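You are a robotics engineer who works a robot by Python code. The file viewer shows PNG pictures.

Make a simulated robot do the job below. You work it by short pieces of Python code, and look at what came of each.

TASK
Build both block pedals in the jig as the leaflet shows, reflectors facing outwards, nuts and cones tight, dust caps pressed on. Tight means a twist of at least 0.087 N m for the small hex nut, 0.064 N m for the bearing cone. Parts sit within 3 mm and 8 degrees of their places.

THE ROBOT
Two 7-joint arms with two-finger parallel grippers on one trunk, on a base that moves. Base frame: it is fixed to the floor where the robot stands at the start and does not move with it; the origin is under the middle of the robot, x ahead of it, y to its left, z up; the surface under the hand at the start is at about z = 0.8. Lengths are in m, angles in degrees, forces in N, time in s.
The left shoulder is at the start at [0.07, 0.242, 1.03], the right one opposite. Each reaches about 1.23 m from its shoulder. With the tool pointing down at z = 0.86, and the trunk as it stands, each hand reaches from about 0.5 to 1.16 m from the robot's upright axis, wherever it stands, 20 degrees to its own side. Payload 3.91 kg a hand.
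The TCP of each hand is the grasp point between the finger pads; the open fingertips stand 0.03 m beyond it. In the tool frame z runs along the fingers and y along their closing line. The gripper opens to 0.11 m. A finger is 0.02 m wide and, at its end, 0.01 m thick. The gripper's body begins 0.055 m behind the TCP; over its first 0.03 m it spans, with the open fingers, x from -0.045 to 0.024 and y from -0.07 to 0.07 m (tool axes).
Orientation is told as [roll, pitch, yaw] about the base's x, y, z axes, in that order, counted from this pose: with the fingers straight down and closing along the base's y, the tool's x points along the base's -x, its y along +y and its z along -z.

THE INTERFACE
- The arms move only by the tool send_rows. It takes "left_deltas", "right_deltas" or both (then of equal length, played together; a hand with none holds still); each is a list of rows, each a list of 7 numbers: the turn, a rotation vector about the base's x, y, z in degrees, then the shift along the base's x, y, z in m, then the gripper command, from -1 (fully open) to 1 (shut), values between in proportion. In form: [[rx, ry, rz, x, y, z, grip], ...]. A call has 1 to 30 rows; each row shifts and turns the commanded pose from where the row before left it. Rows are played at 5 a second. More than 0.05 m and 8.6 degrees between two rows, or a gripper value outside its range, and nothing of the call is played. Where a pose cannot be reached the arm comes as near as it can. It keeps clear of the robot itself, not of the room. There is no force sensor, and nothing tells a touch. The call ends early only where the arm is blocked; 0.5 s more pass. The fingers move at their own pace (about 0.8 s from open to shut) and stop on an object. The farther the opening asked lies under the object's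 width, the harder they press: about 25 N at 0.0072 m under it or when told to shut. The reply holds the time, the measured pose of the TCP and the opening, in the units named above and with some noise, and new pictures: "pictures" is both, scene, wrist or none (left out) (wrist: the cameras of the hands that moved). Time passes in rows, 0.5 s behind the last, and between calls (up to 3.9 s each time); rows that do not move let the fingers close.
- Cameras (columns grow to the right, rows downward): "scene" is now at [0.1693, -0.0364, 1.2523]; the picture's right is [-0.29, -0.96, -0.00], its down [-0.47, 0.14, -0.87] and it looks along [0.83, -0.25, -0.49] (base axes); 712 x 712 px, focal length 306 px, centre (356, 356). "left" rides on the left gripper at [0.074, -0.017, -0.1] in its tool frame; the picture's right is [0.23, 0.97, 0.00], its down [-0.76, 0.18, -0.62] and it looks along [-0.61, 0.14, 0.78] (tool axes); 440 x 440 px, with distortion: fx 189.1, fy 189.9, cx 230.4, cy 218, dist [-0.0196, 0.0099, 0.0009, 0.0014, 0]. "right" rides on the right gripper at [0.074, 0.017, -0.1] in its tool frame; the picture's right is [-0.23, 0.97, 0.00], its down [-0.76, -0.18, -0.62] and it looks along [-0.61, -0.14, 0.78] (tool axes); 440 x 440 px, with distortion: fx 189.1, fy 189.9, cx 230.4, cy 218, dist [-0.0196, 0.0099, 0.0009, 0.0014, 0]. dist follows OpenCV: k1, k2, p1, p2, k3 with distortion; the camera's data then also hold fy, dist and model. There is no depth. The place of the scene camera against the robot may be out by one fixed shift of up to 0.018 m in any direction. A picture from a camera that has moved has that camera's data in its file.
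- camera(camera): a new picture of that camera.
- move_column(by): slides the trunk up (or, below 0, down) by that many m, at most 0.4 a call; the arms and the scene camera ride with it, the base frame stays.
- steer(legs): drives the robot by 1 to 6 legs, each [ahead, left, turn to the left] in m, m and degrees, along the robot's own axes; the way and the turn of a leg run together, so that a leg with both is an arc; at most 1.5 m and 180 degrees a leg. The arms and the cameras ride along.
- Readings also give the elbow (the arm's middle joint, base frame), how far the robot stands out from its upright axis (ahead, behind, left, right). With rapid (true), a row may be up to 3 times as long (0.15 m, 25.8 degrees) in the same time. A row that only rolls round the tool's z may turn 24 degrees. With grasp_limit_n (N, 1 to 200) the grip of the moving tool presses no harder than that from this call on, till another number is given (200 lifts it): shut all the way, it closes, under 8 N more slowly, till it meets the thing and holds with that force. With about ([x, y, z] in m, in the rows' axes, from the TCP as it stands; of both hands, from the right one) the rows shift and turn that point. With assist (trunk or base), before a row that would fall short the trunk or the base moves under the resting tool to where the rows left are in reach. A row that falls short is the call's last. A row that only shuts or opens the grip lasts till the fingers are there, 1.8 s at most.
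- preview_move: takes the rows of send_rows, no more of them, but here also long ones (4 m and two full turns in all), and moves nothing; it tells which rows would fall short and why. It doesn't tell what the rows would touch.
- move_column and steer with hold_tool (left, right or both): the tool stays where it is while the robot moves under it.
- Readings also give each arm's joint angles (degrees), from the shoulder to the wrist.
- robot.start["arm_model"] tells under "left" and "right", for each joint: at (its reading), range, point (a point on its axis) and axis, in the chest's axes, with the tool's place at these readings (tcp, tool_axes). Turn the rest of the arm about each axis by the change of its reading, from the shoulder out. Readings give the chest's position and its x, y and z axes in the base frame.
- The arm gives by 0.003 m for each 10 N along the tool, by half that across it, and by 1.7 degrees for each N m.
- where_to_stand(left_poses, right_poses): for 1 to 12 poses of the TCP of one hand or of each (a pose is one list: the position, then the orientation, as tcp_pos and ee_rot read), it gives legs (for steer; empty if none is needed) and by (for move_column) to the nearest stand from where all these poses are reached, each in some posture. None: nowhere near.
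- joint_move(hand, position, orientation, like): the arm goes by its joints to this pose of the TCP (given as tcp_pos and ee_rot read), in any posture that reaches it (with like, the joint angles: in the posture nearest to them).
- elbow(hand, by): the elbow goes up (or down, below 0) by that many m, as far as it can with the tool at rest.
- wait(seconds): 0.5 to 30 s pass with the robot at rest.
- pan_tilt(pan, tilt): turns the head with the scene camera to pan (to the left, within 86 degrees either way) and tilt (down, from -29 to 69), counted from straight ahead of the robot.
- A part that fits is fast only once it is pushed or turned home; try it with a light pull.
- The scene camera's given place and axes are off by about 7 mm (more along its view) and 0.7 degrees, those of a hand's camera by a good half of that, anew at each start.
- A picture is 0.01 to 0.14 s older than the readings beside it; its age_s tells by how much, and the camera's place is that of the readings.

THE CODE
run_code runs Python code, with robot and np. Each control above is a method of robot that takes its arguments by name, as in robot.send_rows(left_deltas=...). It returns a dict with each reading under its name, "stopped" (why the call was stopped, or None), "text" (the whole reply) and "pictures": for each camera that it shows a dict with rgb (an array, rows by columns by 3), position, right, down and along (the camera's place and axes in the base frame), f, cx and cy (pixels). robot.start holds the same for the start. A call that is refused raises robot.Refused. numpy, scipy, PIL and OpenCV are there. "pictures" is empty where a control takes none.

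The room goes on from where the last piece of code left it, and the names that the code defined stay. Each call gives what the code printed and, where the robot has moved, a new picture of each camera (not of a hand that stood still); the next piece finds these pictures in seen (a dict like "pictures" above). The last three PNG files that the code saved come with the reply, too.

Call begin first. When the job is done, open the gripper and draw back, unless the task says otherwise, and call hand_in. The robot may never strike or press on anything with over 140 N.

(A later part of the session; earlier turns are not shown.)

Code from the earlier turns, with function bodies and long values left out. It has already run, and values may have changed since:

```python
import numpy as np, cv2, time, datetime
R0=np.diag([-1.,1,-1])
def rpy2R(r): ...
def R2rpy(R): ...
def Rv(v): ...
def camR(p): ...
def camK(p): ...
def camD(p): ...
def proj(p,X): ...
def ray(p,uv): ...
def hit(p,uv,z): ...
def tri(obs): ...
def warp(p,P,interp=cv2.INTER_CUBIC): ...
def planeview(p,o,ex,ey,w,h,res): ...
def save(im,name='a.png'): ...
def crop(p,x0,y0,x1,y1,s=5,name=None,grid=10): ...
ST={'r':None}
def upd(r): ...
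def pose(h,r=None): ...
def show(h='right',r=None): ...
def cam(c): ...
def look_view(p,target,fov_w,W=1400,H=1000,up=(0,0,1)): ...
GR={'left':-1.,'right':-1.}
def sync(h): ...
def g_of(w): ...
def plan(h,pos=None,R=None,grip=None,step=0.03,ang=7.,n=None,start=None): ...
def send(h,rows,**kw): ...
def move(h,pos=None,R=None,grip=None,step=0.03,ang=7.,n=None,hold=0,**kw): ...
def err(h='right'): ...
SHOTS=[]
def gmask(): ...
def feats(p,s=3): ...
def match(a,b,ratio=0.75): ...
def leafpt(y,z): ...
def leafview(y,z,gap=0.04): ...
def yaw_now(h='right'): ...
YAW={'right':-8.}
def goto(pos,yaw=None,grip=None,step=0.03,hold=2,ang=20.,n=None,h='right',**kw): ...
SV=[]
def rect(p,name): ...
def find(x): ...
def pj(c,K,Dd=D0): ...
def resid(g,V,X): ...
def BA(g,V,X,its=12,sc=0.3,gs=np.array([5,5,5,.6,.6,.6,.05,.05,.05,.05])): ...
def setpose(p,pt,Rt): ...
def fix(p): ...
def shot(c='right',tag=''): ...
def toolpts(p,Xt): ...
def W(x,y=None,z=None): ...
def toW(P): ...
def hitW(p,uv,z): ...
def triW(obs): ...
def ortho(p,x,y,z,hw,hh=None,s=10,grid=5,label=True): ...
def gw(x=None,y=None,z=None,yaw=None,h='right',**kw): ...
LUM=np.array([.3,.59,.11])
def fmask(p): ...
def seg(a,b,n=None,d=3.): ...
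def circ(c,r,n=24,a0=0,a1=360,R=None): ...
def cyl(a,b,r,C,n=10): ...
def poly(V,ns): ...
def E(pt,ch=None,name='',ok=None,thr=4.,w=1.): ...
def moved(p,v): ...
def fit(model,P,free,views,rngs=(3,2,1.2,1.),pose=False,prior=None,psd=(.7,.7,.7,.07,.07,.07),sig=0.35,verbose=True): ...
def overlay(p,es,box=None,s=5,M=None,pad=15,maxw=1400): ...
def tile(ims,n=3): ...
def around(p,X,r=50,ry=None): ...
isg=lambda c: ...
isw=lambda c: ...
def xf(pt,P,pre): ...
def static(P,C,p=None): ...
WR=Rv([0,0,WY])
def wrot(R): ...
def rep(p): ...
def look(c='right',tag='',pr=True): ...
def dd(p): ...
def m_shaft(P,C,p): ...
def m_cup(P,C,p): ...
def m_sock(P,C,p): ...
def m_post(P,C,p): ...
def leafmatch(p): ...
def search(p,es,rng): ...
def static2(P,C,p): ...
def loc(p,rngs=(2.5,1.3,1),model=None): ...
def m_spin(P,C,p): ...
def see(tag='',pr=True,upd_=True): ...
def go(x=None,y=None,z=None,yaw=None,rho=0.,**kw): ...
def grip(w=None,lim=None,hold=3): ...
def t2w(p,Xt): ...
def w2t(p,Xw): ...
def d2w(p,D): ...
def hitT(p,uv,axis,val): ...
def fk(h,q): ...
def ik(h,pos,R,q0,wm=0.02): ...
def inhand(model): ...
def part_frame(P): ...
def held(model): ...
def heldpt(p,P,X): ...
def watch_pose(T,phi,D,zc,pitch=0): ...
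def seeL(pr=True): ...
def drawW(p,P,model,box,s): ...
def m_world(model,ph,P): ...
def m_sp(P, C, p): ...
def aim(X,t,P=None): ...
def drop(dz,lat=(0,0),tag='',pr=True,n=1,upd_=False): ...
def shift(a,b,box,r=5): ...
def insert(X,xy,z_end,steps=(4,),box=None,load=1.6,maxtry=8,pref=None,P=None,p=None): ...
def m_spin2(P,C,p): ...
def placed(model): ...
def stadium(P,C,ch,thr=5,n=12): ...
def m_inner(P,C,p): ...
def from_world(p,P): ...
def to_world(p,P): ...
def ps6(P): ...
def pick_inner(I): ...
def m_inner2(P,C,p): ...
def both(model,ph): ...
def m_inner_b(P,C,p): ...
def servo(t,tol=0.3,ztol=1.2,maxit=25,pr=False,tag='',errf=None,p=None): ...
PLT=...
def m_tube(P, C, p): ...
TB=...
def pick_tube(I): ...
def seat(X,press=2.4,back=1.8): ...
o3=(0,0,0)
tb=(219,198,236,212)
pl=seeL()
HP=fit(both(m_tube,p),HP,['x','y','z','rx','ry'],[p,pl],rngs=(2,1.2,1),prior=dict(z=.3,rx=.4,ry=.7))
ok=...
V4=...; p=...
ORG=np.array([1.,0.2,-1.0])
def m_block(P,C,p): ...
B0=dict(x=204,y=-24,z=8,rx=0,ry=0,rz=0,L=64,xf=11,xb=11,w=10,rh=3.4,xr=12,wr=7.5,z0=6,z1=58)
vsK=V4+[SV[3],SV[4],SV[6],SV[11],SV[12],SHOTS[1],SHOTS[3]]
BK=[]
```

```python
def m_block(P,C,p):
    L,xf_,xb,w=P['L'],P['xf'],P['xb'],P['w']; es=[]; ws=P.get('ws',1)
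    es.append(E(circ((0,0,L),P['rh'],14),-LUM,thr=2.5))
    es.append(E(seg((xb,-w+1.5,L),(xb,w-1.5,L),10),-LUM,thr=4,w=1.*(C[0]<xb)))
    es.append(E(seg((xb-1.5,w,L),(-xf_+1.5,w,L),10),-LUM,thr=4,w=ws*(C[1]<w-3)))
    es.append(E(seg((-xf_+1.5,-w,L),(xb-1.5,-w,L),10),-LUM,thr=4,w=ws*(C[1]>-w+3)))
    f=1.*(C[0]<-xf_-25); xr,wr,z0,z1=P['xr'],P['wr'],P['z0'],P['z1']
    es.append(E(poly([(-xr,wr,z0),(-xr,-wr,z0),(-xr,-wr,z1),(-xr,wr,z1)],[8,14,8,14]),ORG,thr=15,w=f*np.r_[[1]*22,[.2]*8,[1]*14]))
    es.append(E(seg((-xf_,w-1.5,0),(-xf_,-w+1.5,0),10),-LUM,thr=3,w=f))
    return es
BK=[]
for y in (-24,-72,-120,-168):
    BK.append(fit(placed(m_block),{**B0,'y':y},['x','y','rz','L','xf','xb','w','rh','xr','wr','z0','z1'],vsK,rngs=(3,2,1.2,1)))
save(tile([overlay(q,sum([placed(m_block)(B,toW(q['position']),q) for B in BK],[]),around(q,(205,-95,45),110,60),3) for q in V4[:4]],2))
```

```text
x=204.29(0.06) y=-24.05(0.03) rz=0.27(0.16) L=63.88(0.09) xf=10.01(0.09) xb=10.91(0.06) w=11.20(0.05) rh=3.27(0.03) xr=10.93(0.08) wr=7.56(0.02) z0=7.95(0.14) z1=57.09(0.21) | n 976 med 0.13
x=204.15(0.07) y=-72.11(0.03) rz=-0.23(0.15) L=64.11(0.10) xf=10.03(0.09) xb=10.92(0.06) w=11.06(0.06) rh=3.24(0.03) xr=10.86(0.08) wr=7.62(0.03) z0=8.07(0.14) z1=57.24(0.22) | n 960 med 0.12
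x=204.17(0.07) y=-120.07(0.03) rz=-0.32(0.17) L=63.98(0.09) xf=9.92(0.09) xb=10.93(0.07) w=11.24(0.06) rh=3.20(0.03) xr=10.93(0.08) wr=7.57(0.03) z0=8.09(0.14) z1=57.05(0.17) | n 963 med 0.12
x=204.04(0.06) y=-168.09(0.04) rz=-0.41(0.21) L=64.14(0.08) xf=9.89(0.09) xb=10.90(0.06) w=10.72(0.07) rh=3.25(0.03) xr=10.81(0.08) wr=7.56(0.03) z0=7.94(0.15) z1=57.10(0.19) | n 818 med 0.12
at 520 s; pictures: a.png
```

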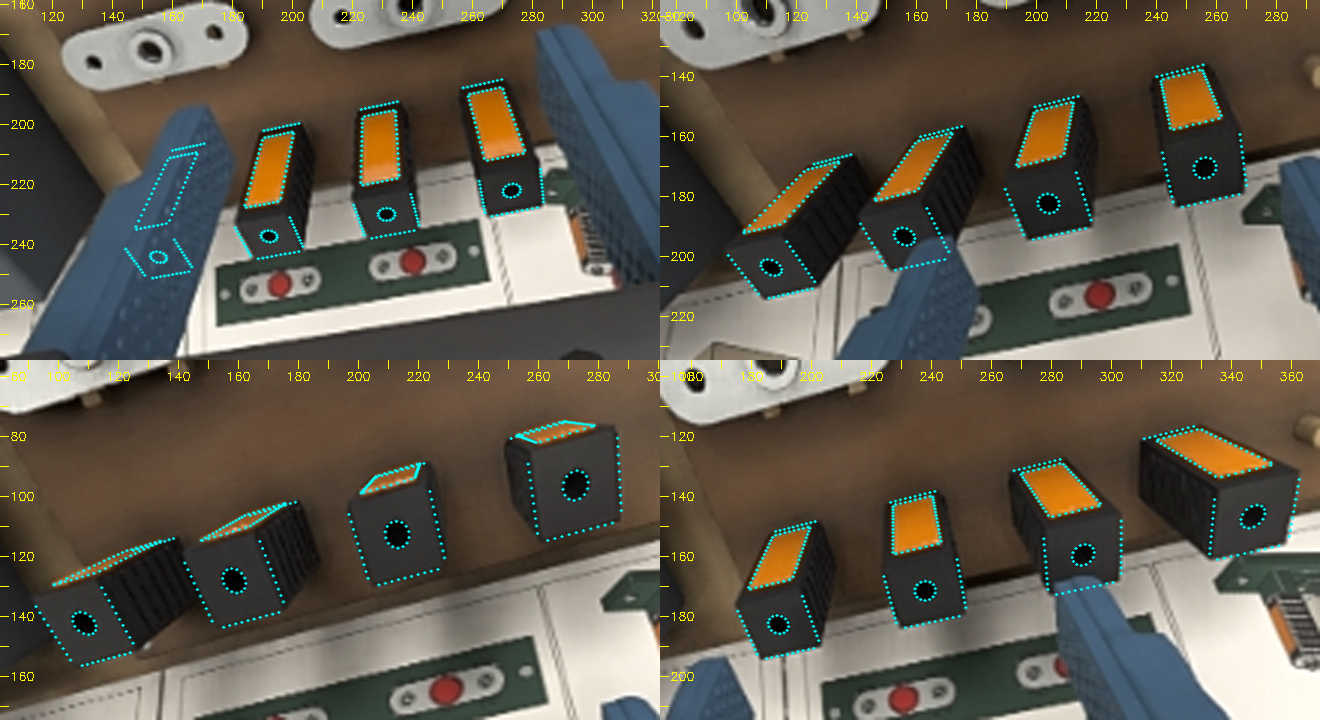

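```python
BG=dict(L=64,xf=10,xb=10.9,w=11.1,rh=3.25,xr=10.9,wr=7.57,z0=8,z1=57.1)
def m_block_b(P,C,p):
    if p['cam']=='right': return m_block({**P,'ws':0},C,p)
    xf_,xb,w=P['xf'],P['xb'],P['w']; V=np.array([(xb,w),(-xf_,w),(-xf_,-w),(xb,-w)]); es=[]
    C0=P.get('C0',C); a=np.arctan2(*(V-C0[:2]).T[::-1])-np.arctan2(-C0[1],-C0[0]); a=(a+np.pi)%(2*np.pi)-np.pi
    l,r_=V[a.argmax()],V[a.argmin()]
    es.append(E(seg((*r_,3),(*r_,34),14),-LUM,thr=6,w=.4)); es.append(E(seg((*l,34),(*l,3),14),-LUM,thr=6,w=.4))
    for i in range(4):
        a_,b_=V[i],V[(i+1)%4]; nrm=np.array([(b_-a_)[1],-(b_-a_)[0]]); fac=(C0[:2]-a_)@nrm>0
        es.append(E(seg((*a_,0),(*b_,0),8),-LUM,thr=6,w=.5*(fac if C0[2]>0 else 0)))
    return es
def m_rods(P,C,p):
    es=stadium(P,C,LUM) if p['cam']=='right' else []
    for sg in (1,-1):
        if sg not in P.get('use',(1,-1)): continue
        s1,s2=cyl((0,sg*P['d'],12),(0,sg*P['d'],P['t']-3),P['r'],C,14); es+=[E(s1,None,thr=3,w=.6),E(s2,None,thr=3,w=.6)]
        if p['cam']=='right':
            az=np.degrees(np.arctan2(sg*P['d']-C[1],-C[0])); es.append(E(circ((0,sg*P['d'],P['t']),P['r']-.8,6,az-50,az+50),None,thr=4))
    return es
def rodtip(k,sg):
    P=PLT[k]; return np.array([P['x'],P['y'],P['z']])+Rv([P['rx'],P['ry'],P['rz']])@[0,sg*P['d'],P['t']]
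def pick_block(I):
    I={**I,**BG}
    go(z=175,hold=0); go(I['x'],I['y'],175,0,grip=g_of(0.032),hold=0); go(z=112,step=0.015); p=servo((I['x'],I['y']+.3,110),1.0,1.5)
    go(z=78,step=0.006); p=servo((I['x'],I['y']+.3,78),0.5,1.0)
    grip(None,15); p1=see(); H=from_world(p1,I); print('from pick',ps6(H))
    go(z=120,step=0.003); p2=see(); print(ST['r']['right_opening'])
    return H,p2
def hover_block(k,sg):
    global HP
    t=rodtip(k,sg); go(z=230,step=0.015,hold=0); go(t[0],t[1],230,-90*sg); pa=see(); 
    P_=fit(placed(m_rods),PLT[k],['x','y','rz'],[pa],rngs=(1.5,1),prior=dict(x=.5,y=.5,rz=.5)); print('plate now',ps6(P_),'was',ps6(PLT[k]))
    p=servo((0,0,0),1.0,1.5,errf=aim(o3,(t[0],t[1],126)),p=pa); pl=seeL(False)
    H0=dict(HP); HP=fit(held(m_block_b),HP,['x','y','z','rx','ry','rz'],[p],rngs=(2,1.2,1),prior=dict(z=.3,rx=.3,ry=.7,rz=.5)); print(ps6(to_world(p,HP)))
    save(np.hstack([overlay(pa,placed(m_rods)(P_,toW(pa['position']),pa),[180,100,280,240],5),overlay(p,held(m_block_b)(HP,None,p),[180,100,280,240],5),overlay(pl,m_world(m_block_b,p,HP)(HP,toW(pl['position']),pl),around(pl,(t[0],t[1],125),50,70),5)]))
    return p,P_
HP,p2=pick_block(BK[0])
p,P_=hover_block(0,1)
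```

```text
servo it 1 err [-0.67  0.27  1.15] id411 cmd [205.03 -23.26 111.  ] tcp [204.97 -24.02 108.85] d [-0.07 -0.75 -2.15] rot [-0.07 -0.1  -0.04] sd [0.16 0.16 0.14] n28 m0.06
servo it 9 err [-0.12 -0.25 -0.29] id421 cmd [205.76 -23.84  78.97] tcp [204.41 -23.5   78.29] d [-1.35  0.34 -0.68] rot [-0.1  -0.09 -0.04] sd [0.16 0.17 0.15] n14 m0.06
opening 23.4
id422 cmd [205.76 -23.84  78.97] tcp [204.36 -23.84  78.31] d [-1.41 -0.01 -0.66] rot [ 0.03  0.19 -0.05] sd [0.16 0.17 0.15] n14 m0.11
from pick [  0.16  -0.24 -70.31  -0.03  -0.19   0.32]
id423 cmd [205.76 -23.84 120.85] tcp [204.67 -23.69 119.71] d [-1.1   0.15 -1.15] rot [ 0.06  0.18 -0.06] sd [0.18 0.19 0.15] n27 m0.07
0.0234
id424 cmd [  1.29  88.06 230.97] tcp [  1.6   86.17 230.38] d [ 0.3  -1.89 -0.59] rot [  0.13   0.41 -89.95] sd [0.22 0.21 0.24] n188 m0.08
x=0.24(0.09) y=60.99(0.19) rz=0.70(0.20) | n [104] med 0.16
plate now [ 0.24 60.99 39.6  -0.1   0.08  0.7 ] was [ 0.11 61.16 39.6  -0.1   0.08  0.36]
servo it 1 err [-0.08 -0.97  0.43] id425 cmd [  0.42  88.95 197.05] tcp [  0.28  88.84 195.89] d [-0.14 -0.11 -1.16] rot [  0.07   0.4  -89.87] sd [0.2  0.2  0.25] n163 m0.10
x=-0.35(0.13) y=-0.37(0.15) z=-70.28(0.26) rx=0.04(0.15) ry=-0.06(0.15) rz=0.24(0.37) | n [77] med 0.11
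[ -0.01  89.68 125.61   0.36   0.18 -89.63]
at 542 s; pictures: scene, right, left, a.png
```

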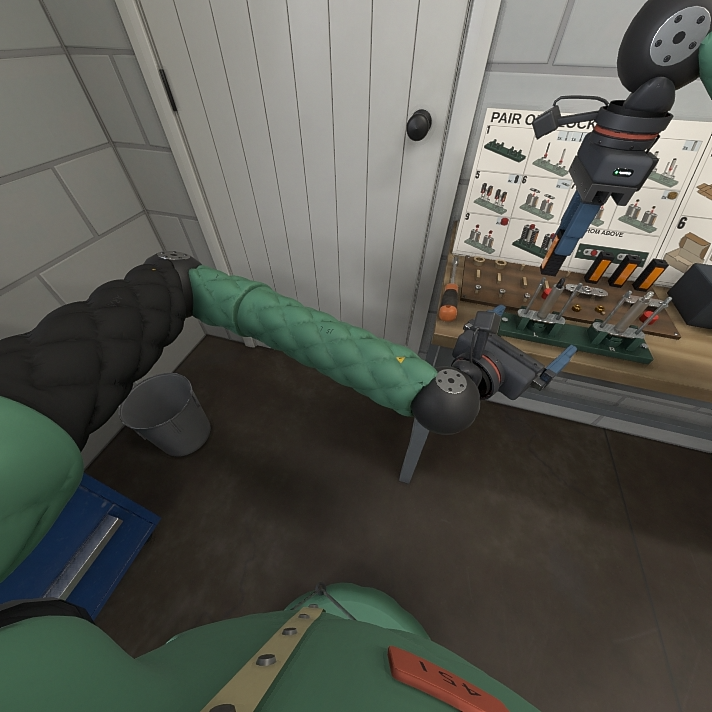

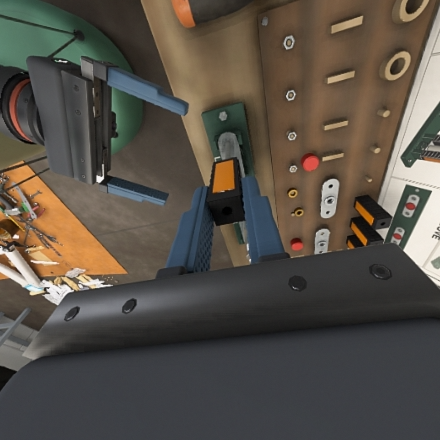

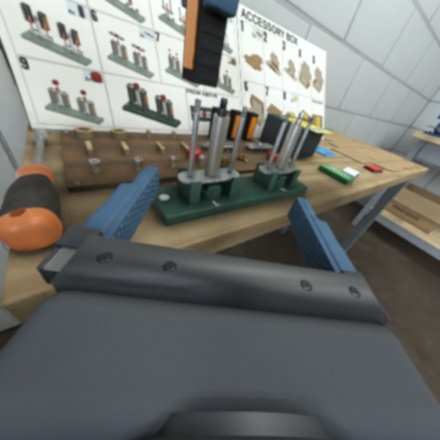

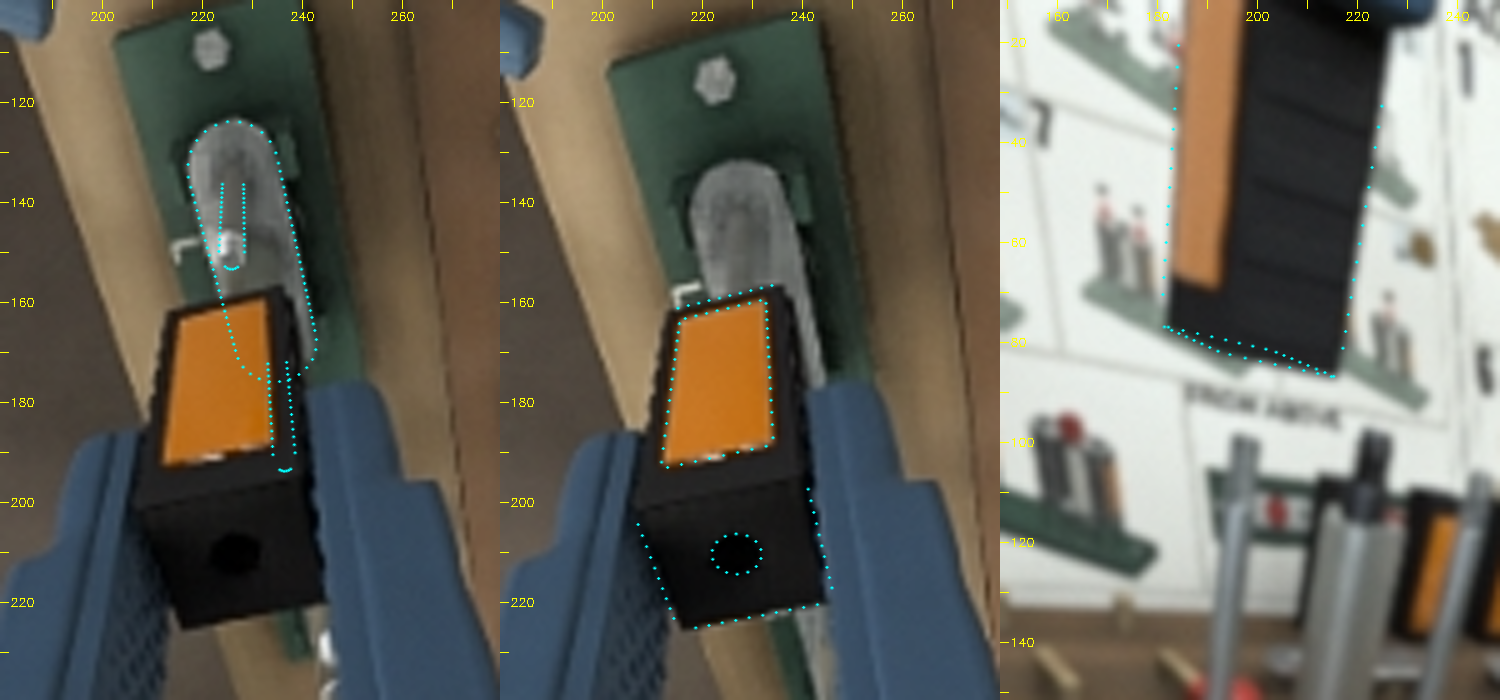

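```python
def level(p,P=None,yaw=None,thr=0.15):
    R=WR.T@p['tR']@(part_frame(P)[0] if P is not None else R0); z=R[:,2]; rv=np.degrees(np.cross(z,[0,0,1.]))
    if yaw is not None: rv[2]=(yaw-np.degrees(np.arctan2(R[1,0],R[0,0]))+180)%360-180
    print('level by',np.round(rv,2))
    if np.linalg.norm(rv)<thr: return p
    g=GR['right']; send('right',[[*(WR@rv),0,0,0.0015,g],[0]*6+[g]]); YAW['right']+=rv[2]; return see(pr=False)
def put_block(k,sg,p):
    t=rodtip(k,sg); print('rod tip',t)
    p=level(p,HP,-90*sg)
    p=servo((0,0,0),0.35,1.0,errf=aim(o3,(t[0],t[1],116.5)),p=p); print(ps6(to_world(p,HP)))
    bb=(210,165,236,215)
    p,ok=insert(o3,t[:2],100,steps=(5,4,4,4),box=bb,p=p)
    if ok: p,ok=insert(o3,t[:2],40.6,steps=(8,),box=bb,p=p,load=2.2)
    pl=seeL(False)
    save(np.hstack([crop(p,180,120,280,240,5),crop(pl,*around(pl,(t[0],t[1],75),50,60),5)]),'b.png')
    return p,ok
p,ok=put_block(0,1,p)
```

```text
rod tip [  0.0436  88.1874 114.2195]
level by [-0.34  0.11 -0.37]
servo it 8 err [ 0.25 -0.22  0.75] id435 cmd [  1.98  87.45 186.39] tcp [  0.48  88.42 186.03] d [-1.5   0.97 -0.37] rot [ -0.26  -0.3  -90.35] sd [0.19 0.19 0.24] n157 m0.11
[ -0.2   88.41 115.75  -0.45  -0.11 -90.11]
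   at [ -0.2   88.41 115.75] lag 0.25 slip (array([0., 0.]), 1.0)
   at [ -0.22  87.9  109.99] lag -0.51 slip (array([0., 0.]), 1.0)
   at [  0.69  87.89 106.06] lag -0.44 slip (array([0., 0.]), 1.0)
   at [  0.39  88.69 101.97] lag -0.52 slip (array([0., 0.]), 1.0)
   at [  0.43  88.36 100.48] lag 0.66 slip (array([0., 0.]), 1.0)
   at [ 0.39 88.11 99.55] lag 1.02 slip (array([0., 0.]), 1.0)
   at [ 0.39 88.11 99.55] lag 1.02 slip (array([0., 0.]), 1.0)
   at [ 0.27 87.87 90.73] lag 0.21 slip (array([ 0.   , -0.125]), 1.0)
   at [-0.71 87.63 82.97] lag 0.44 slip (array([ 0.   , -0.125]), 1.0)
   at [-0.01 87.81 73.87] lag -0.66 slip (array([0., 0.]), 1.0)
   at [-0.55 88.23 66.77] lag 0.25 slip (array([ 0.   , -0.125]), 0.99)
   at [-0.5  87.52 58.55] lag 0.02 slip (array([0., 0.]), 0.99)
   at [-0.67 87.64 50.5 ] lag -0.03 slip (array([0., 0.]), 0.91)
   at [ 0.47 88.08 42.6 ] lag 0.07 slip (array([ 0.125, -1.   ]), 0.79)
   at [ 0.2  88.05 39.95] lag 0.12 slip (array([ 0.125, -1.125]), 0.79)
at 555 s; pictures: scene, right, b.png
```

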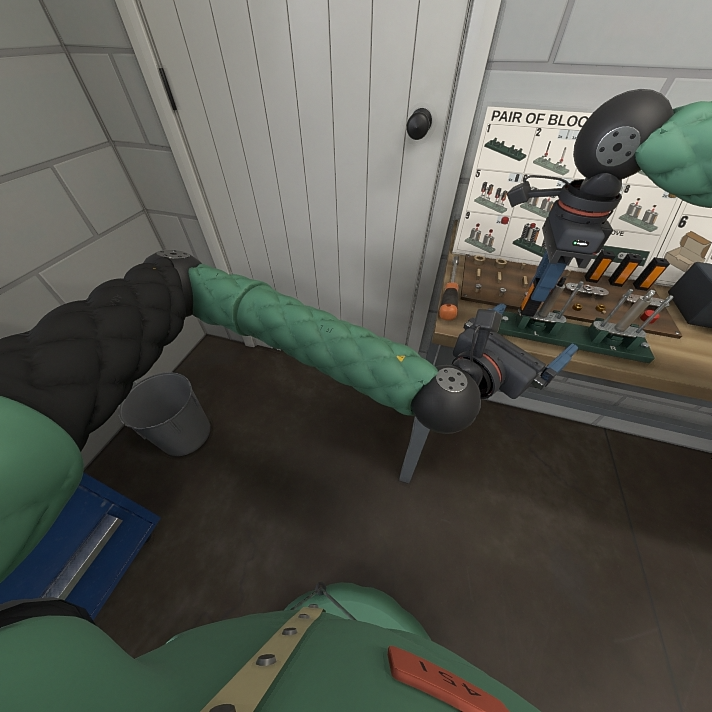

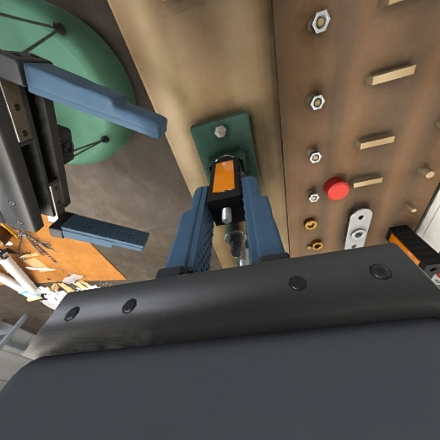

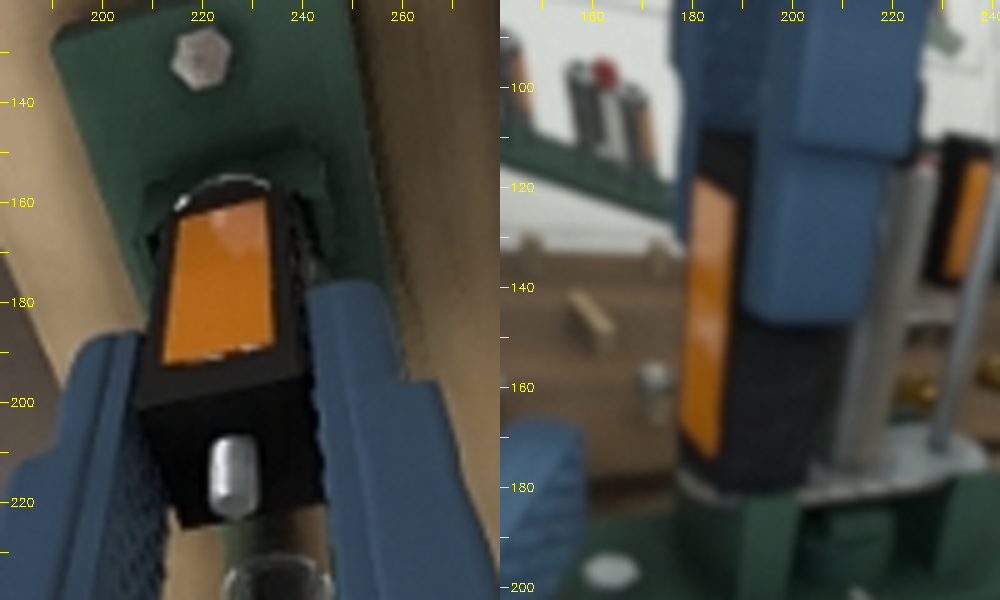

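```python
def put_block(k,sg,p):
    t=rodtip(k,sg); print('rod tip',t)
    p=level(p,HP,-90*sg,thr=0.7)
    p=servo((0,0,0),0.35,1.0,errf=aim(o3,(t[0],t[1],116.5)),p=p); print(ps6(to_world(p,HP)))
    bb=(209,164,237,197)
    p,ok=insert(o3,t[:2],100,steps=(5,4,4,4),box=bb,p=p)
    if ok: p,ok=insert(o3,t[:2],40.6,steps=(8,),box=bb,p=p,load=2.2)
    pl=seeL(False)
    save(np.hstack([crop(p,180,120,280,240,5),crop(pl,*around(pl,(t[0],t[1],75),50,60),5)]),'b.png')
    return p,ok
def let_go(w,z=175):
    grip(w); go(z=z,step=0.012,hold=0)
def upright():
    """put the commanded pose back to straight down"""
    R=rpy2R([0,0,YAW['right']]); rows=plan('right',None,R); send('right',rows)
p=seat(o3,1.8,1.3); let_go(32); upright()
HP,p2=pick_block(BK[1])
p,P_=hover_block(0,-1)
```

```text
pressed [ 0.29 88.08 40.26] lag 2.23
eased [ 0.73 88.22 40.17] lag 0.84
opening 32.2
servo it 2 err [ 0.63  0.36 -0.11] id454 cmd [204.24 -71.8  111.11] tcp [203.52 -72.16 110.11] d [-0.73 -0.37 -1.  ] rot [ 0.15  0.18 -0.25] sd [0.18 0.17 0.11] n38 m0.10
servo it 1 err [ 0.44 -0.21  0.87] id456 cmd [205.01 -71.23  77.7 ] tcp [203.71 -71.59  77.13] d [-1.3  -0.36 -0.57] rot [ 0.15  0.29 -0.25] sd [0.25 0.16 0.16] n21 m0.13
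opening 23.2
id457 cmd [205.01 -71.23  77.7 ] tcp [203.2  -71.93  77.3 ] d [-1.81 -0.69 -0.4 ] rot [ 0.11  0.09 -0.24] sd [0.27 0.16 0.2 ] n18 m0.11
from pick [  1.06  -0.3  -69.3   -0.11  -0.09   0.01]
id458 cmd [205.01 -71.23 120.44] tcp [202.78 -71.26 119.47] d [-2.23 -0.02 -0.97] rot [ 0.13 -0.   -0.23] sd [0.18 0.18 0.1 ] n44 m0.11
0.0232
id459 cmd [  2.05  34.7  230.65] tcp [  0.65  34.3  230.09] d [-1.4  -0.4  -0.56] rot [ 0.07 -0.08 89.84] sd [0.19 0.2  0.22] n251 m0.11
x=0.37(0.09) y=61.34(0.16) rz=-0.27(0.22) | n [107] med 0.23
plate now [ 0.37 61.34 39.6  -0.1   0.08 -0.27] was [ 0.11 61.16 39.6  -0.1   0.08  0.36]
servo it 2 err [-0.06 -0.35 -0.31] id461 cmd [  2.17  34.37 195.05] tcp [  0.21  33.55 195.61] d [-1.95 -0.82  0.56] rot [ 0.06 -0.11 89.81] sd [0.16 0.2  0.21] n212 m0.09
x=0.91(0.14) y=-0.55(0.15) z=-69.17(0.25) rx=-0.35(0.16) ry=-0.41(0.16) rz=0.05(0.38) | n [78] med 0.12
[  0.69  34.59 126.44   0.18  -0.63  89.87]
at 580 s; pictures: scene, right, a.png
```

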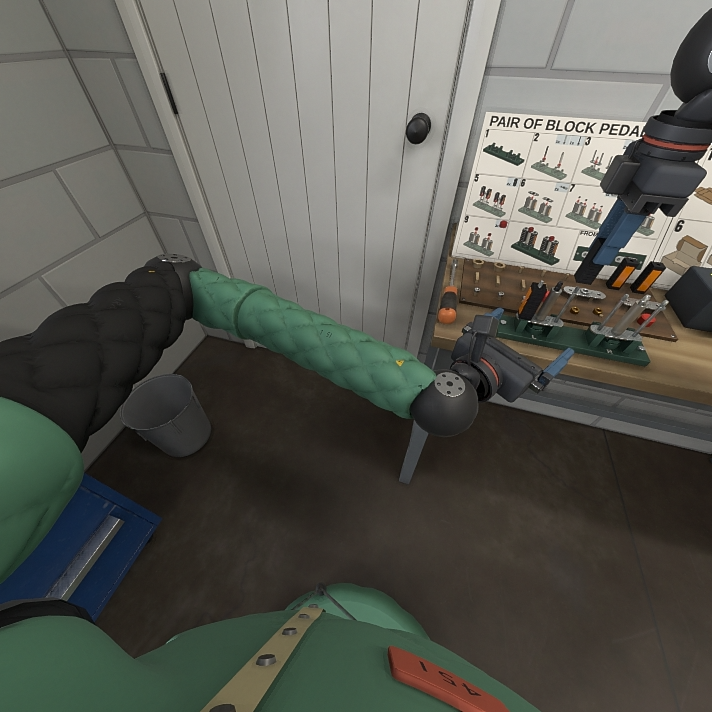

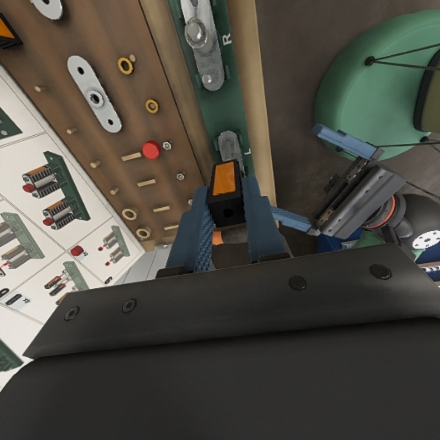

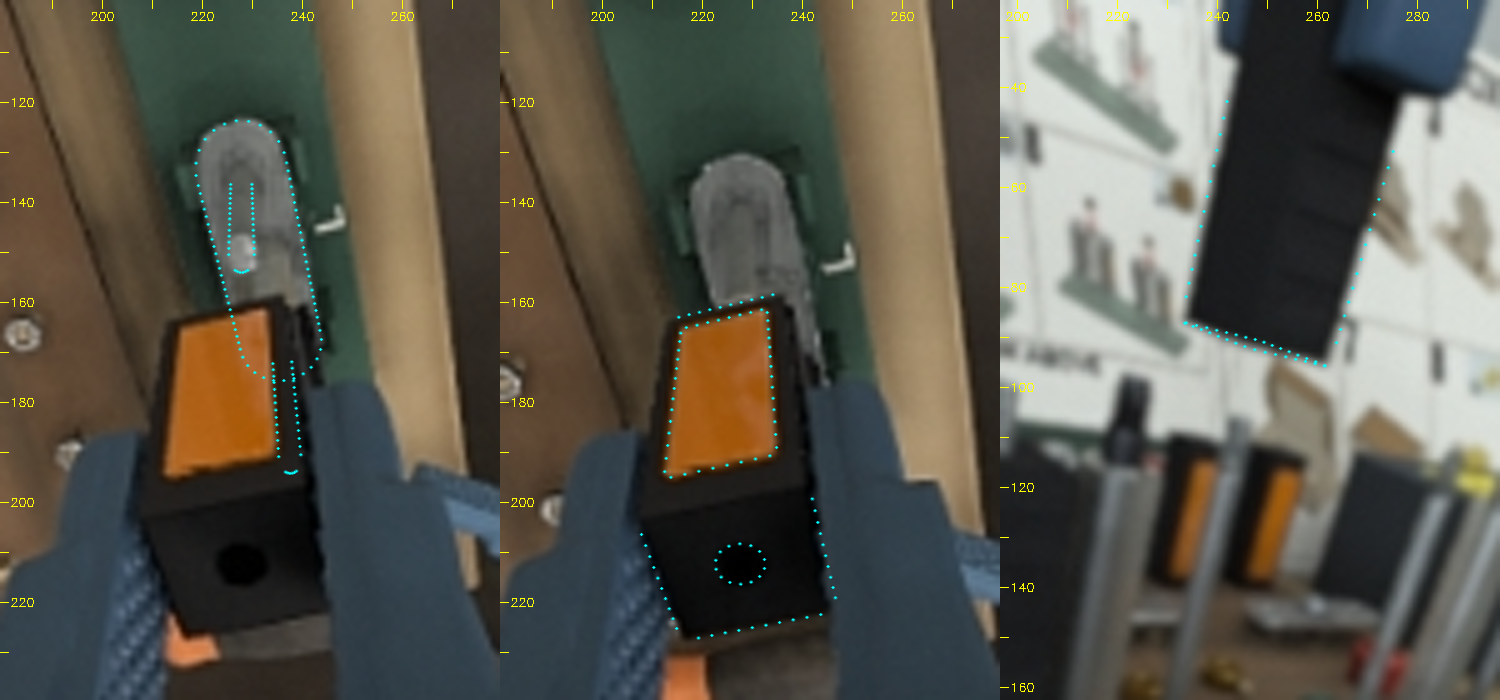

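```python
PLT[0]=P_
p,ok=put_block(0,-1,p)
if ok:
    p=seat(o3,1.8,1.3); let_go(32); upright()
    HP,p2=pick_block(BK[2])
    p,P_=hover_block(1,1)
```

```text
rod tip [  0.3547  34.5693 114.3141]
level by [-0.51  0.29  0.13]
servo it 5 err [ 0.06 -0.22  0.68] id467 cmd [  1.56  34.7  185.38] tcp [ -0.15  33.74 184.98] d [-1.71 -0.96 -0.4 ] rot [ 0.09 -0.11 89.8 ] sd [0.15 0.18 0.21] n211 m0.10
[  0.3   34.79 115.82   0.2   -0.61  89.85]
   at [  0.3   34.79 115.82] lag -0.41 slip (array([0., 0.]), 1.0)
   at [  0.17  34.35 110.86] lag -0.36 slip (array([0., 0.]), 1.0)
   at [  0.43  35.12 106.96] lag -0.26 slip (array([0., 0.]), 0.99)
   at [  0.29  34.84 102.99] lag -0.24 slip (array([0., 0.]), 0.99)
   at [ 0.28 34.68 99.36] lag -0.18 slip (array([0., 0.]), 0.99)
   at [ 0.28 34.68 99.36] lag -0.18 slip (array([0., 0.]), 1.0)
   at [-0.03 34.62 90.31] lag -1.22 slip (array([0., 0.]), 0.99)
   at [-0.22 34.45 82.14] lag -1.39 slip (array([0., 0.]), 0.99)
   at [ 1.09 33.67 74.47] lag -1.07 slip (array([0., 0.]), 0.99)
   at [ 0.89 35.68 66.87] lag -0.67 slip (array([0.   , 0.125]), 0.99)
   at [-0.1  35.45 58.52] lag -1.01 slip (array([0.   , 0.125]), 0.98)
   at [ 0.09 34.36 50.76] lag -0.78 slip (array([0.   , 0.125]), 0.98)
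   at [ 0.53 34.92 42.66] lag -0.88 slip (array([0.   , 0.125]), 0.97)
   at [ 0.26 34.9  39.92] lag -0.86 slip (array([0.   , 0.125]), 0.97)
pressed [ 0.12 34.88 39.67] lag 0.69
eased [ 0.87 34.15 39.78] lag -0.50
opening 32.3
servo it 0 err [-0.46  0.75  0.28] id483 cmd [ 205.89 -119.03  111.99] tcp [ 204.63 -120.52  109.72] d [-1.26 -1.48 -2.27] rot [0.06 0.31 0.12] sd [0.23 0.15 0.18] n30 m0.07
servo it 1 err [0.48 0.13 0.43] id485 cmd [ 205.98 -118.93   77.66] tcp [ 203.69 -119.9    77.57] d [-2.29 -0.98 -0.09] rot [0.07 0.32 0.12] sd [0.24 0.14 0.17] n24 m0.12
opening 23.2
id486 cmd [ 205.98 -118.93   77.66] tcp [ 204.31 -120.17   77.19] d [-1.67 -1.25 -0.47] rot [ 0.22  0.   -0.26] sd [0.24 0.13 0.17] n25 m0.09
from pick [ -0.14  -0.16 -69.19  -0.22  -0.    -0.06]
id487 cmd [ 205.98 -118.93  120.35] tcp [ 203.79 -119.9   118.13] d [-2.19 -0.98 -2.22] rot [ 0.23  0.01 -0.28] sd [0.16 0.14 0.13] n33 m0.07
0.0232
id488 cmd [  2.32 -34.19 231.1 ] tcp [  1.   -34.82 229.24] d [-1.31 -0.63 -1.85] rot [ -0.33  -0.02 -90.17] sd [0.23 0.24 0.22] n191 m0.11
x=0.16(0.10) y=-62.52(0.21) rz=-0.16(0.24) | n [113] med 0.26
plate now [  0.16 -62.52  39.58   0.04  -0.02  -0.16] was [  0.21 -62.08  39.58   0.04  -0.02  -0.32]
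servo it 2 err [-0.18 -0.09  0.85] id490 cmd [  2.58 -35.52 195.96] tcp [  1.02 -35.31 194.34] d [-1.56  0.22 -1.62] rot [ -0.28   0.02 -90.03] sd [0.21 0.22 0.23] n175 m0.08
x=-0.02(0.13) y=-0.51(0.15) z=-69.25(0.26) rx=-0.09(0.15) ry=-0.36(0.16) rz=0.01(0.37) | n [76] med 0.11
[  0.18 -35.26 125.1   -0.56   0.03 -90.02]
at 614 s; pictures: scene, right, b.png, a.png
```

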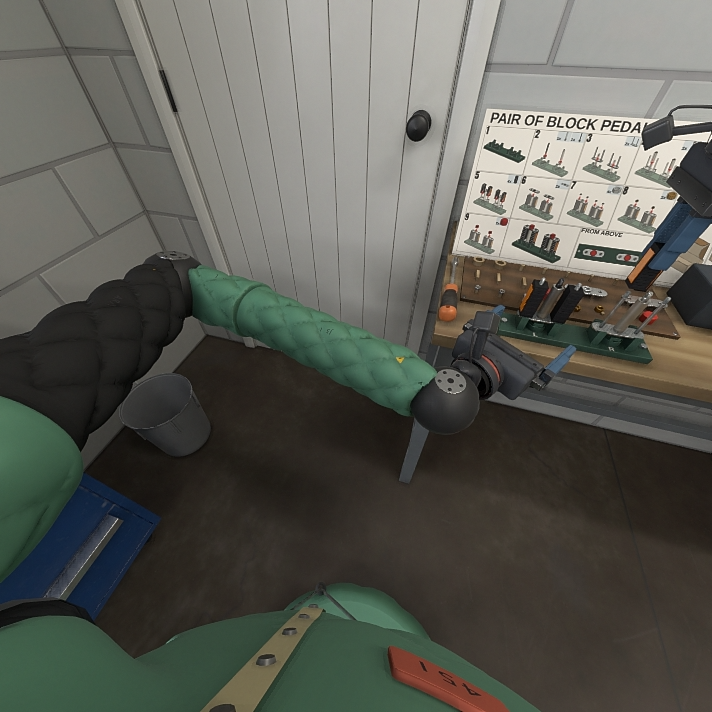

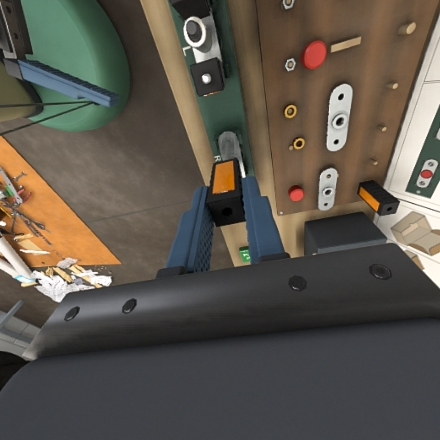

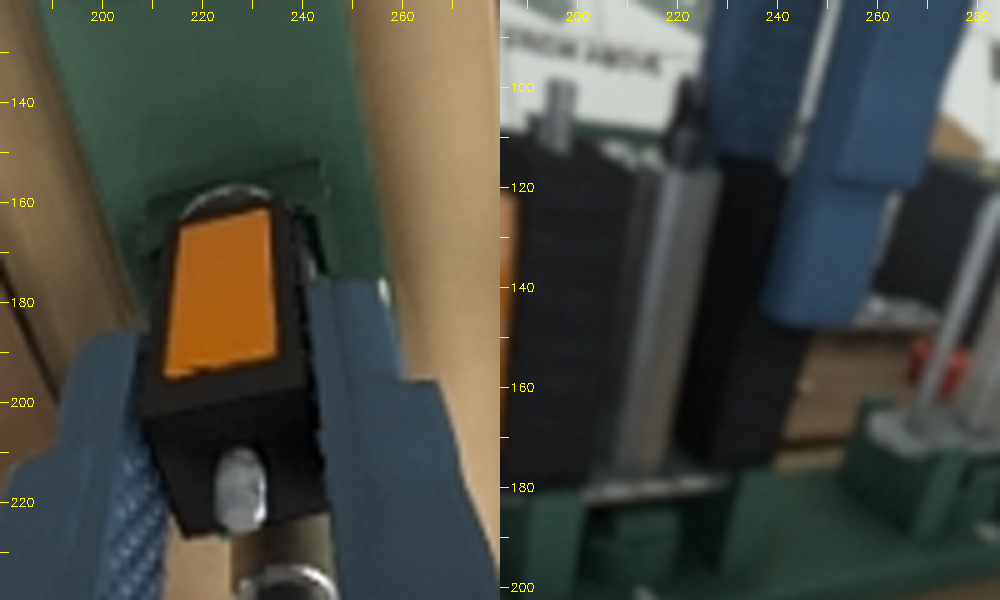

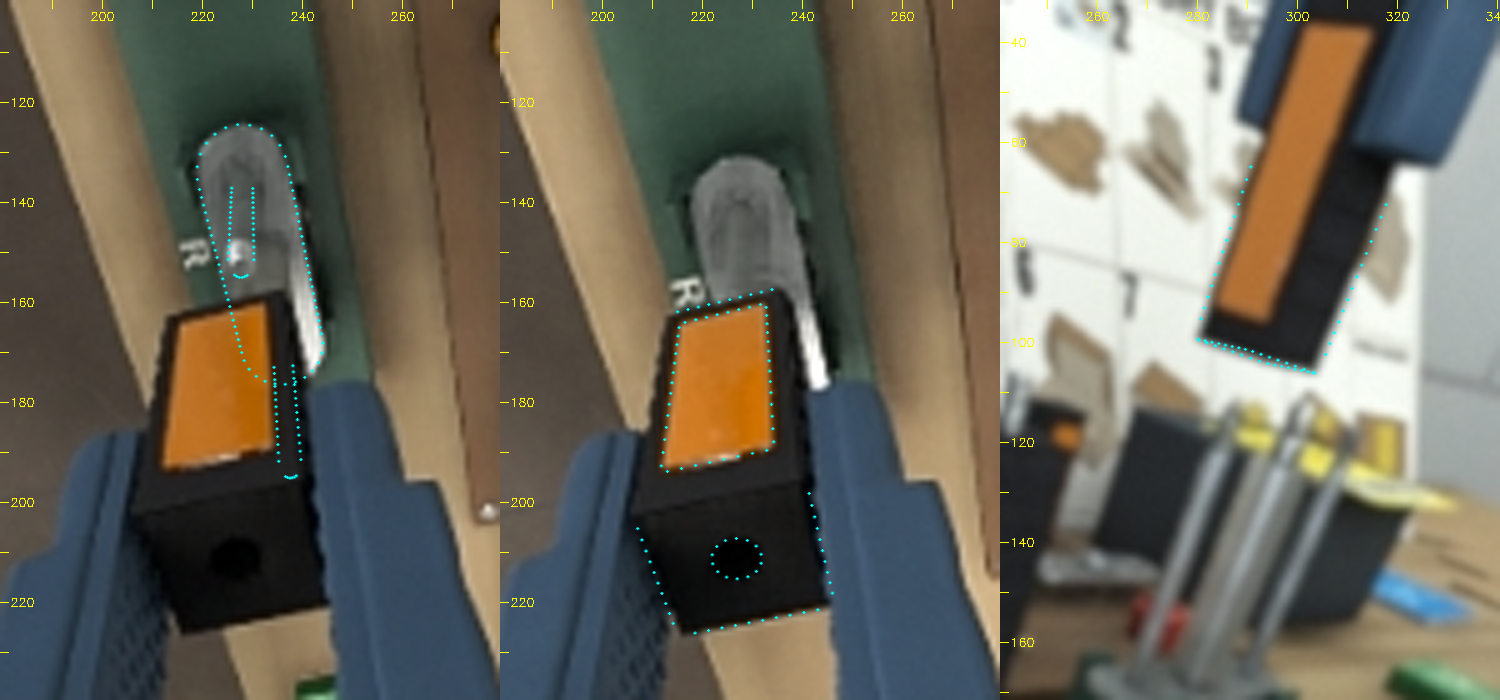

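```python
PLT[1]={**P_,'y':-62.35}
p,ok=put_block(1,1,p)
if ok:
    p=seat(o3,1.8,1.3); let_go(32); upright()
    HP,p2=pick_block(BK[3])
    p,P_=hover_block(1,-1)
```

```text
rod tip [  0.2122 -35.5    114.4397]
level by [ 0.34 -0.37  0.02]
servo it 4 err [ 0.15 -0.27 -0.16] id495 cmd [  4.07 -35.56 188.38] tcp [  0.9  -35.24 185.9 ] d [-3.17  0.31 -2.48] rot [ -0.27  -0.01 -90.03] sd [0.2  0.22 0.22] n164 m0.08
[  0.06 -35.23 116.66  -0.57   0.   -90.02]
   at [  0.06 -35.23 116.66] lag -0.11 slip (array([0., 0.]), 1.0)
   at [ -0.67 -35.09 110.69] lag -1.09 slip (array([0., 0.]), 1.0)
   at [  0.15 -35.24 107.96] lag 0.19 slip (array([0.   , 0.125]), 1.0)
   at [  0.03 -35.41 104.85] lag 1.08 slip (array([0.   , 0.125]), 1.0)
   at [  0.96 -35.34 100.87] lag 1.10 slip (array([0., 0.]), 0.99)
   at [ -0.1  -35.92  99.92] lag 1.72 slip (array([0., 0.]), 0.99)
   at [ -0.1  -35.92  99.92] lag 1.72 slip (array([0., 0.]), 1.0)
   at [  1.41 -35.82  90.33] lag 0.13 slip (array([0.   , 0.125]), 0.99)
   at [  1.28 -36.47  84.37] lag 2.17 slip (array([0., 0.]), 0.99)
   at [  0.65 -35.95  75.05] lag 0.85 slip (array([0., 0.]), 0.99)
   at [  0.54 -36.06  67.7 ] lag 1.50 slip (array([0.   , 0.125]), 0.98)
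   at [ -0.8  -36.2   58.55] lag 0.35 slip (array([0.   , 0.125]), 0.98)
   at [ -0.95 -35.68  51.12] lag 0.92 slip (array([0.   , 0.125]), 0.96)
   at [  0.58 -35.34  42.15] lag -0.06 slip (array([0.   , 0.125]), 0.93)
   at [  0.76 -34.32  40.72] lag 0.76 slip (array([0.   , 0.125]), 0.93)
   at [  0.74 -35.22  39.93] lag 1.27 slip (array([0.   , 0.125]), 0.93)
pressed [  0.78 -35.39  39.92] lag 3.07
eased [  0.76 -35.36  39.92] lag 1.77
opening 32.4
servo it 2 err [-0.24  0.11  0.34] id515 cmd [ 205.98 -166.62  111.46] tcp [ 204.28 -167.9   109.66] d [-1.7  -1.28 -1.8 ] rot [ 0.1   0.09 -0.25] sd [0.26 0.14 0.23] n27 m0.07
servo it 3 err [-0.31 -0.17  0.24] id519 cmd [ 205.58 -167.07   78.81] tcp [ 204.35 -167.62   77.76] d [-1.23 -0.55 -1.05] rot [ 0.08  0.11 -0.21] sd [0.31 0.14 0.21] n21 m0.11
opening 23.2
id520 cmd [ 205.58 -167.07   78.81] tcp [ 203.93 -167.82   77.78] d [-1.65 -0.75 -1.03] rot [ 0.18  0.1  -0.21] sd [0.3  0.14 0.21] n22 m0.11
from pick [  0.24  -0.48 -69.78  -0.18  -0.1   -0.2 ]
id521 cmd [ 205.58 -167.07  121.12] tcp [ 203.63 -166.53  118.8 ] d [-1.95  0.54 -2.32] rot [ 0.21  0.1  -0.25] sd [0.32 0.17 0.26] n26 m0.11
0.0232
id522 cmd [  1.77 -89.08 231.6 ] tcp [ -2.06 -90.78 230.97] d [-3.83 -1.7  -0.64] rot [-0.09  0.   89.92] sd [0.2  0.2  0.22] n294 m0.16
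x=-0.25(0.10) y=-61.94(0.16) rz=-0.09(0.23) | n [105] med 0.22
plate now [ -0.25 -61.94  39.58   0.04  -0.02  -0.09] was [  0.16 -62.35  39.58   0.04  -0.02  -0.16]
servo it 2 err [-0.42  0.53  0.14] id524 cmd [  3.29 -87.97 197.63] tcp [ -0.18 -90.08 195.64] d [-3.47 -2.11 -1.98] rot [-0.15 -0.02 89.85] sd [0.17 0.18 0.2 ] n275 m0.14
x=0.22(0.14) y=-0.45(0.15) z=-69.59(0.25) rx=-0.23(0.16) ry=-0.13(0.16) rz=-0.03(0.37) | n [78] med 0.12
[  0.45 -89.84 126.05  -0.18  -0.41  89.82]
at 649 s; pictures: scene, right, b.png, a.png
```

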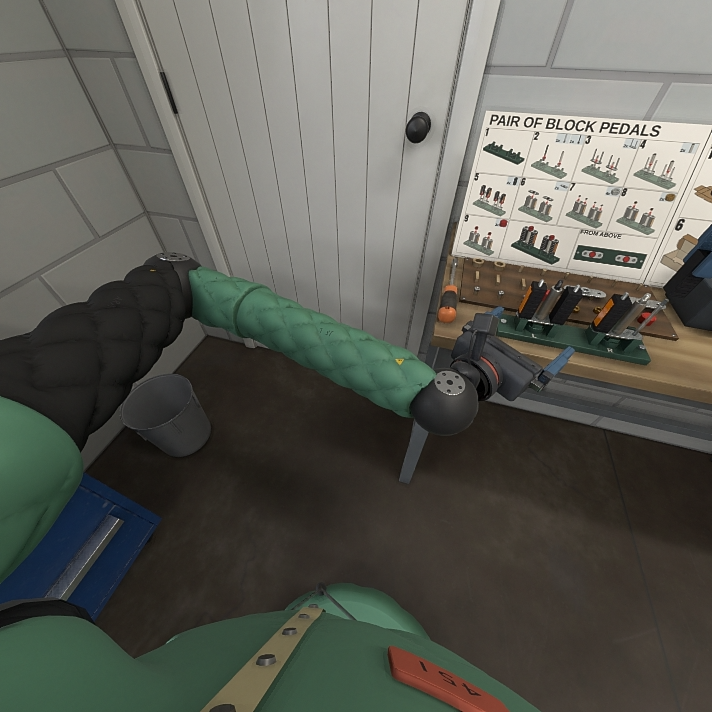

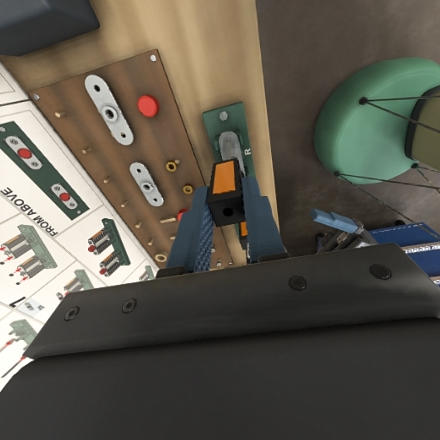

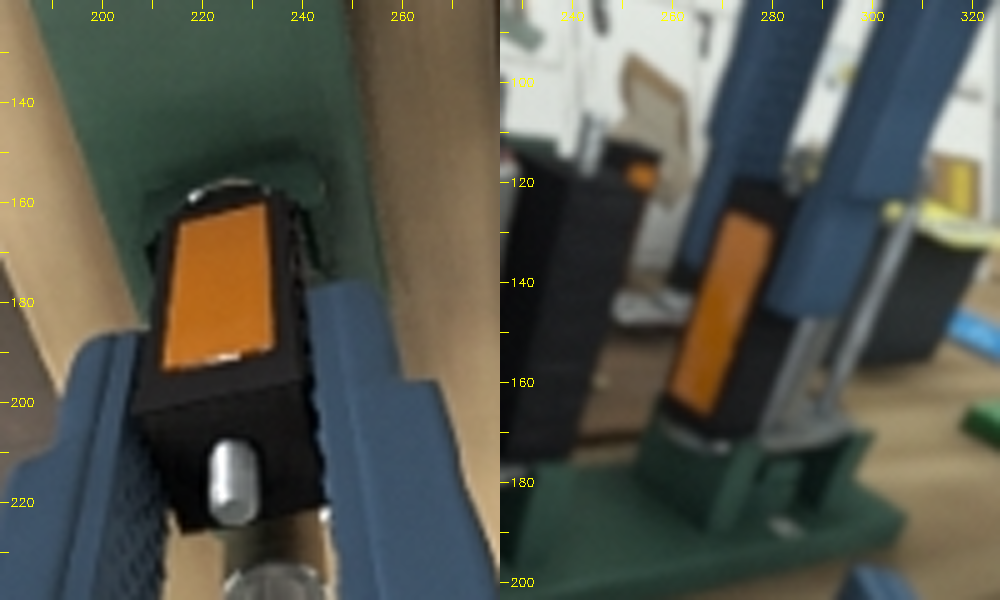

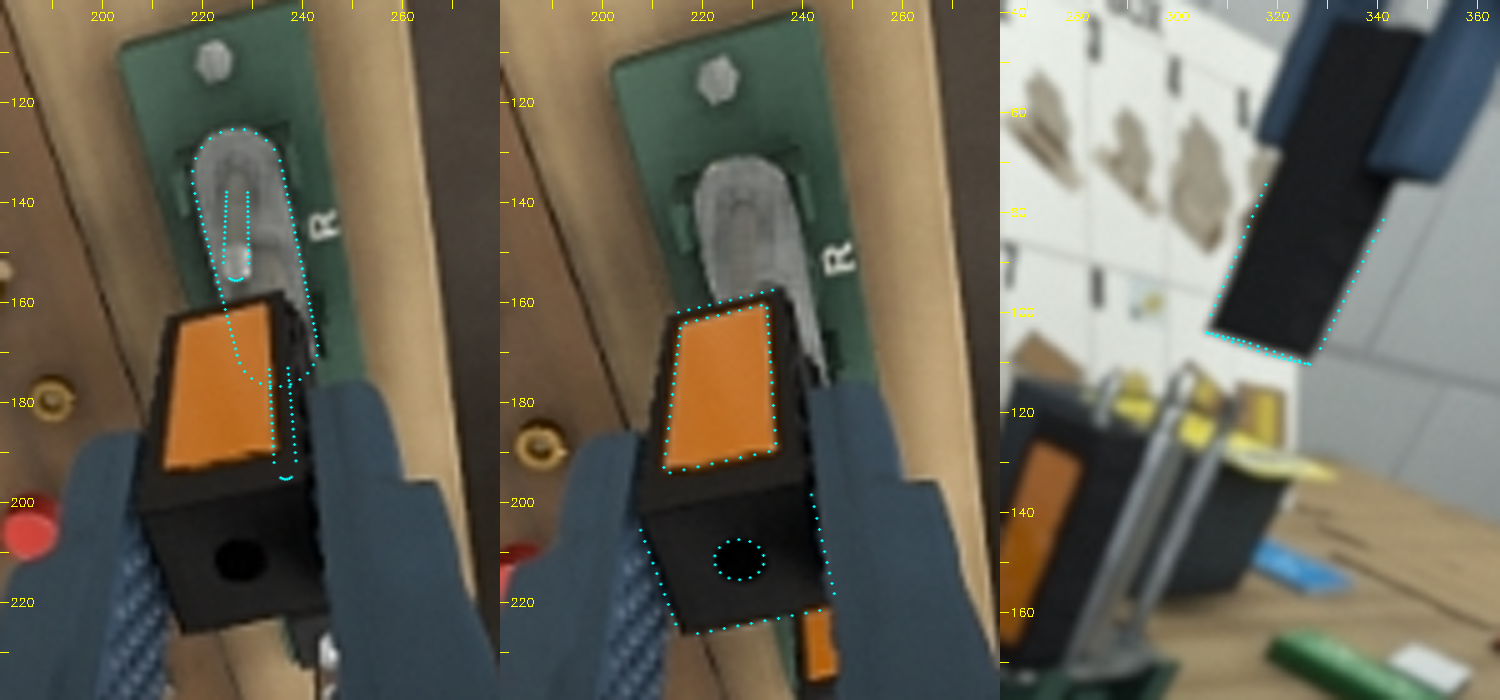

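```python
PLT[1]=P_
p,ok=put_block(1,-1,p)
if ok:
    p=seat(o3,1.8,1.3); let_go(32,165); upright(); grip(100)
    V5=[]
    for a in [(0,-62,160,90),(10,40,160,80),(0,62,160,0),(45,62,160,0),(45,-62,160,0),(0,-62,160,0),(10,-40,160,-80),(0,62,160,-90)]:
        go(*a); V5.append(see(pr=False))
    save(tile([crop(q,*around(q,(0,y,105),55),4) for q,y in zip(V5,(-62,62,62,62,-62,-62,-62,62))],3))
```

```text
rod tip [ -0.3107 -88.8828 114.4058]
level by [-0.15  0.38  0.18]
servo it 2 err [ 0.03 -0.14 -0.77] id527 cmd [  2.01 -87.8  188.94] tcp [ -1.02 -88.95 186.86] d [-3.03 -1.15 -2.07] rot [-0.19  0.01 89.86] sd [0.16 0.18 0.21] n260 m0.12
[ -0.34 -88.75 117.27  -0.23  -0.43  89.83]
   at [ -0.34 -88.75 117.27] lag -0.10 slip (array([0., 0.]), 1.0)
   at [  0.08 -88.08 112.97] lag 0.61 slip (array([0., 0.]), 1.0)
   at [  0.13 -88.63 111.74] lag 3.38 slip (array([0., 0.]), 1.0)
   at [ -0.2  -89.23 108.36] lag -0.88 slip (array([0., 0.]), 1.0)
   at [ -0.76 -89.4  105.62] lag 0.38 slip (array([0., 0.]), 1.0)
   at [ -1.02 -88.65 101.56] lag 0.32 slip (array([0., 0.]), 1.0)
   at [ -0.08 -88.71  99.07] lag 0.09 slip (array([0., 0.]), 1.0)
   at [ -0.08 -88.71  99.07] lag 0.09 slip (array([0., 0.]), 1.0)
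   at [ -0.12 -89.37  91.38] lag 0.40 slip (array([0., 0.]), 1.0)
   at [ -0.47 -89.57  82.79] lag -0.19 slip (array([0., 0.]), 1.0)
   at [ -0.61 -89.72  74.61] lag -0.37 slip (array([0., 0.]), 0.99)
   at [ -0.63 -88.46  66.52] lag -0.46 slip (array([0.   , 0.125]), 0.99)
   at [ -0.14 -88.44  58.25] lag -0.73 slip (array([0.   , 0.125]), 0.98)
   at [ -0.27 -88.56  49.82] lag -1.16 slip (array([0.   , 0.125]), 0.97)
   at [  0.63 -87.84  43.65] lag 0.67 slip (array([0.   , 0.125]), 0.97)
   at [ -0.57 -88.22  39.65] lag 0.43 slip (array([0.   , 0.125]), 0.96)
pressed [ -0.7  -88.38  39.5 ] lag 2.08
eased [ -0.7  -88.4   39.55] lag 0.82
opening 32.0
opening 99.5
at 676 s; pictures: scene, right, left, b.png, a.png
```

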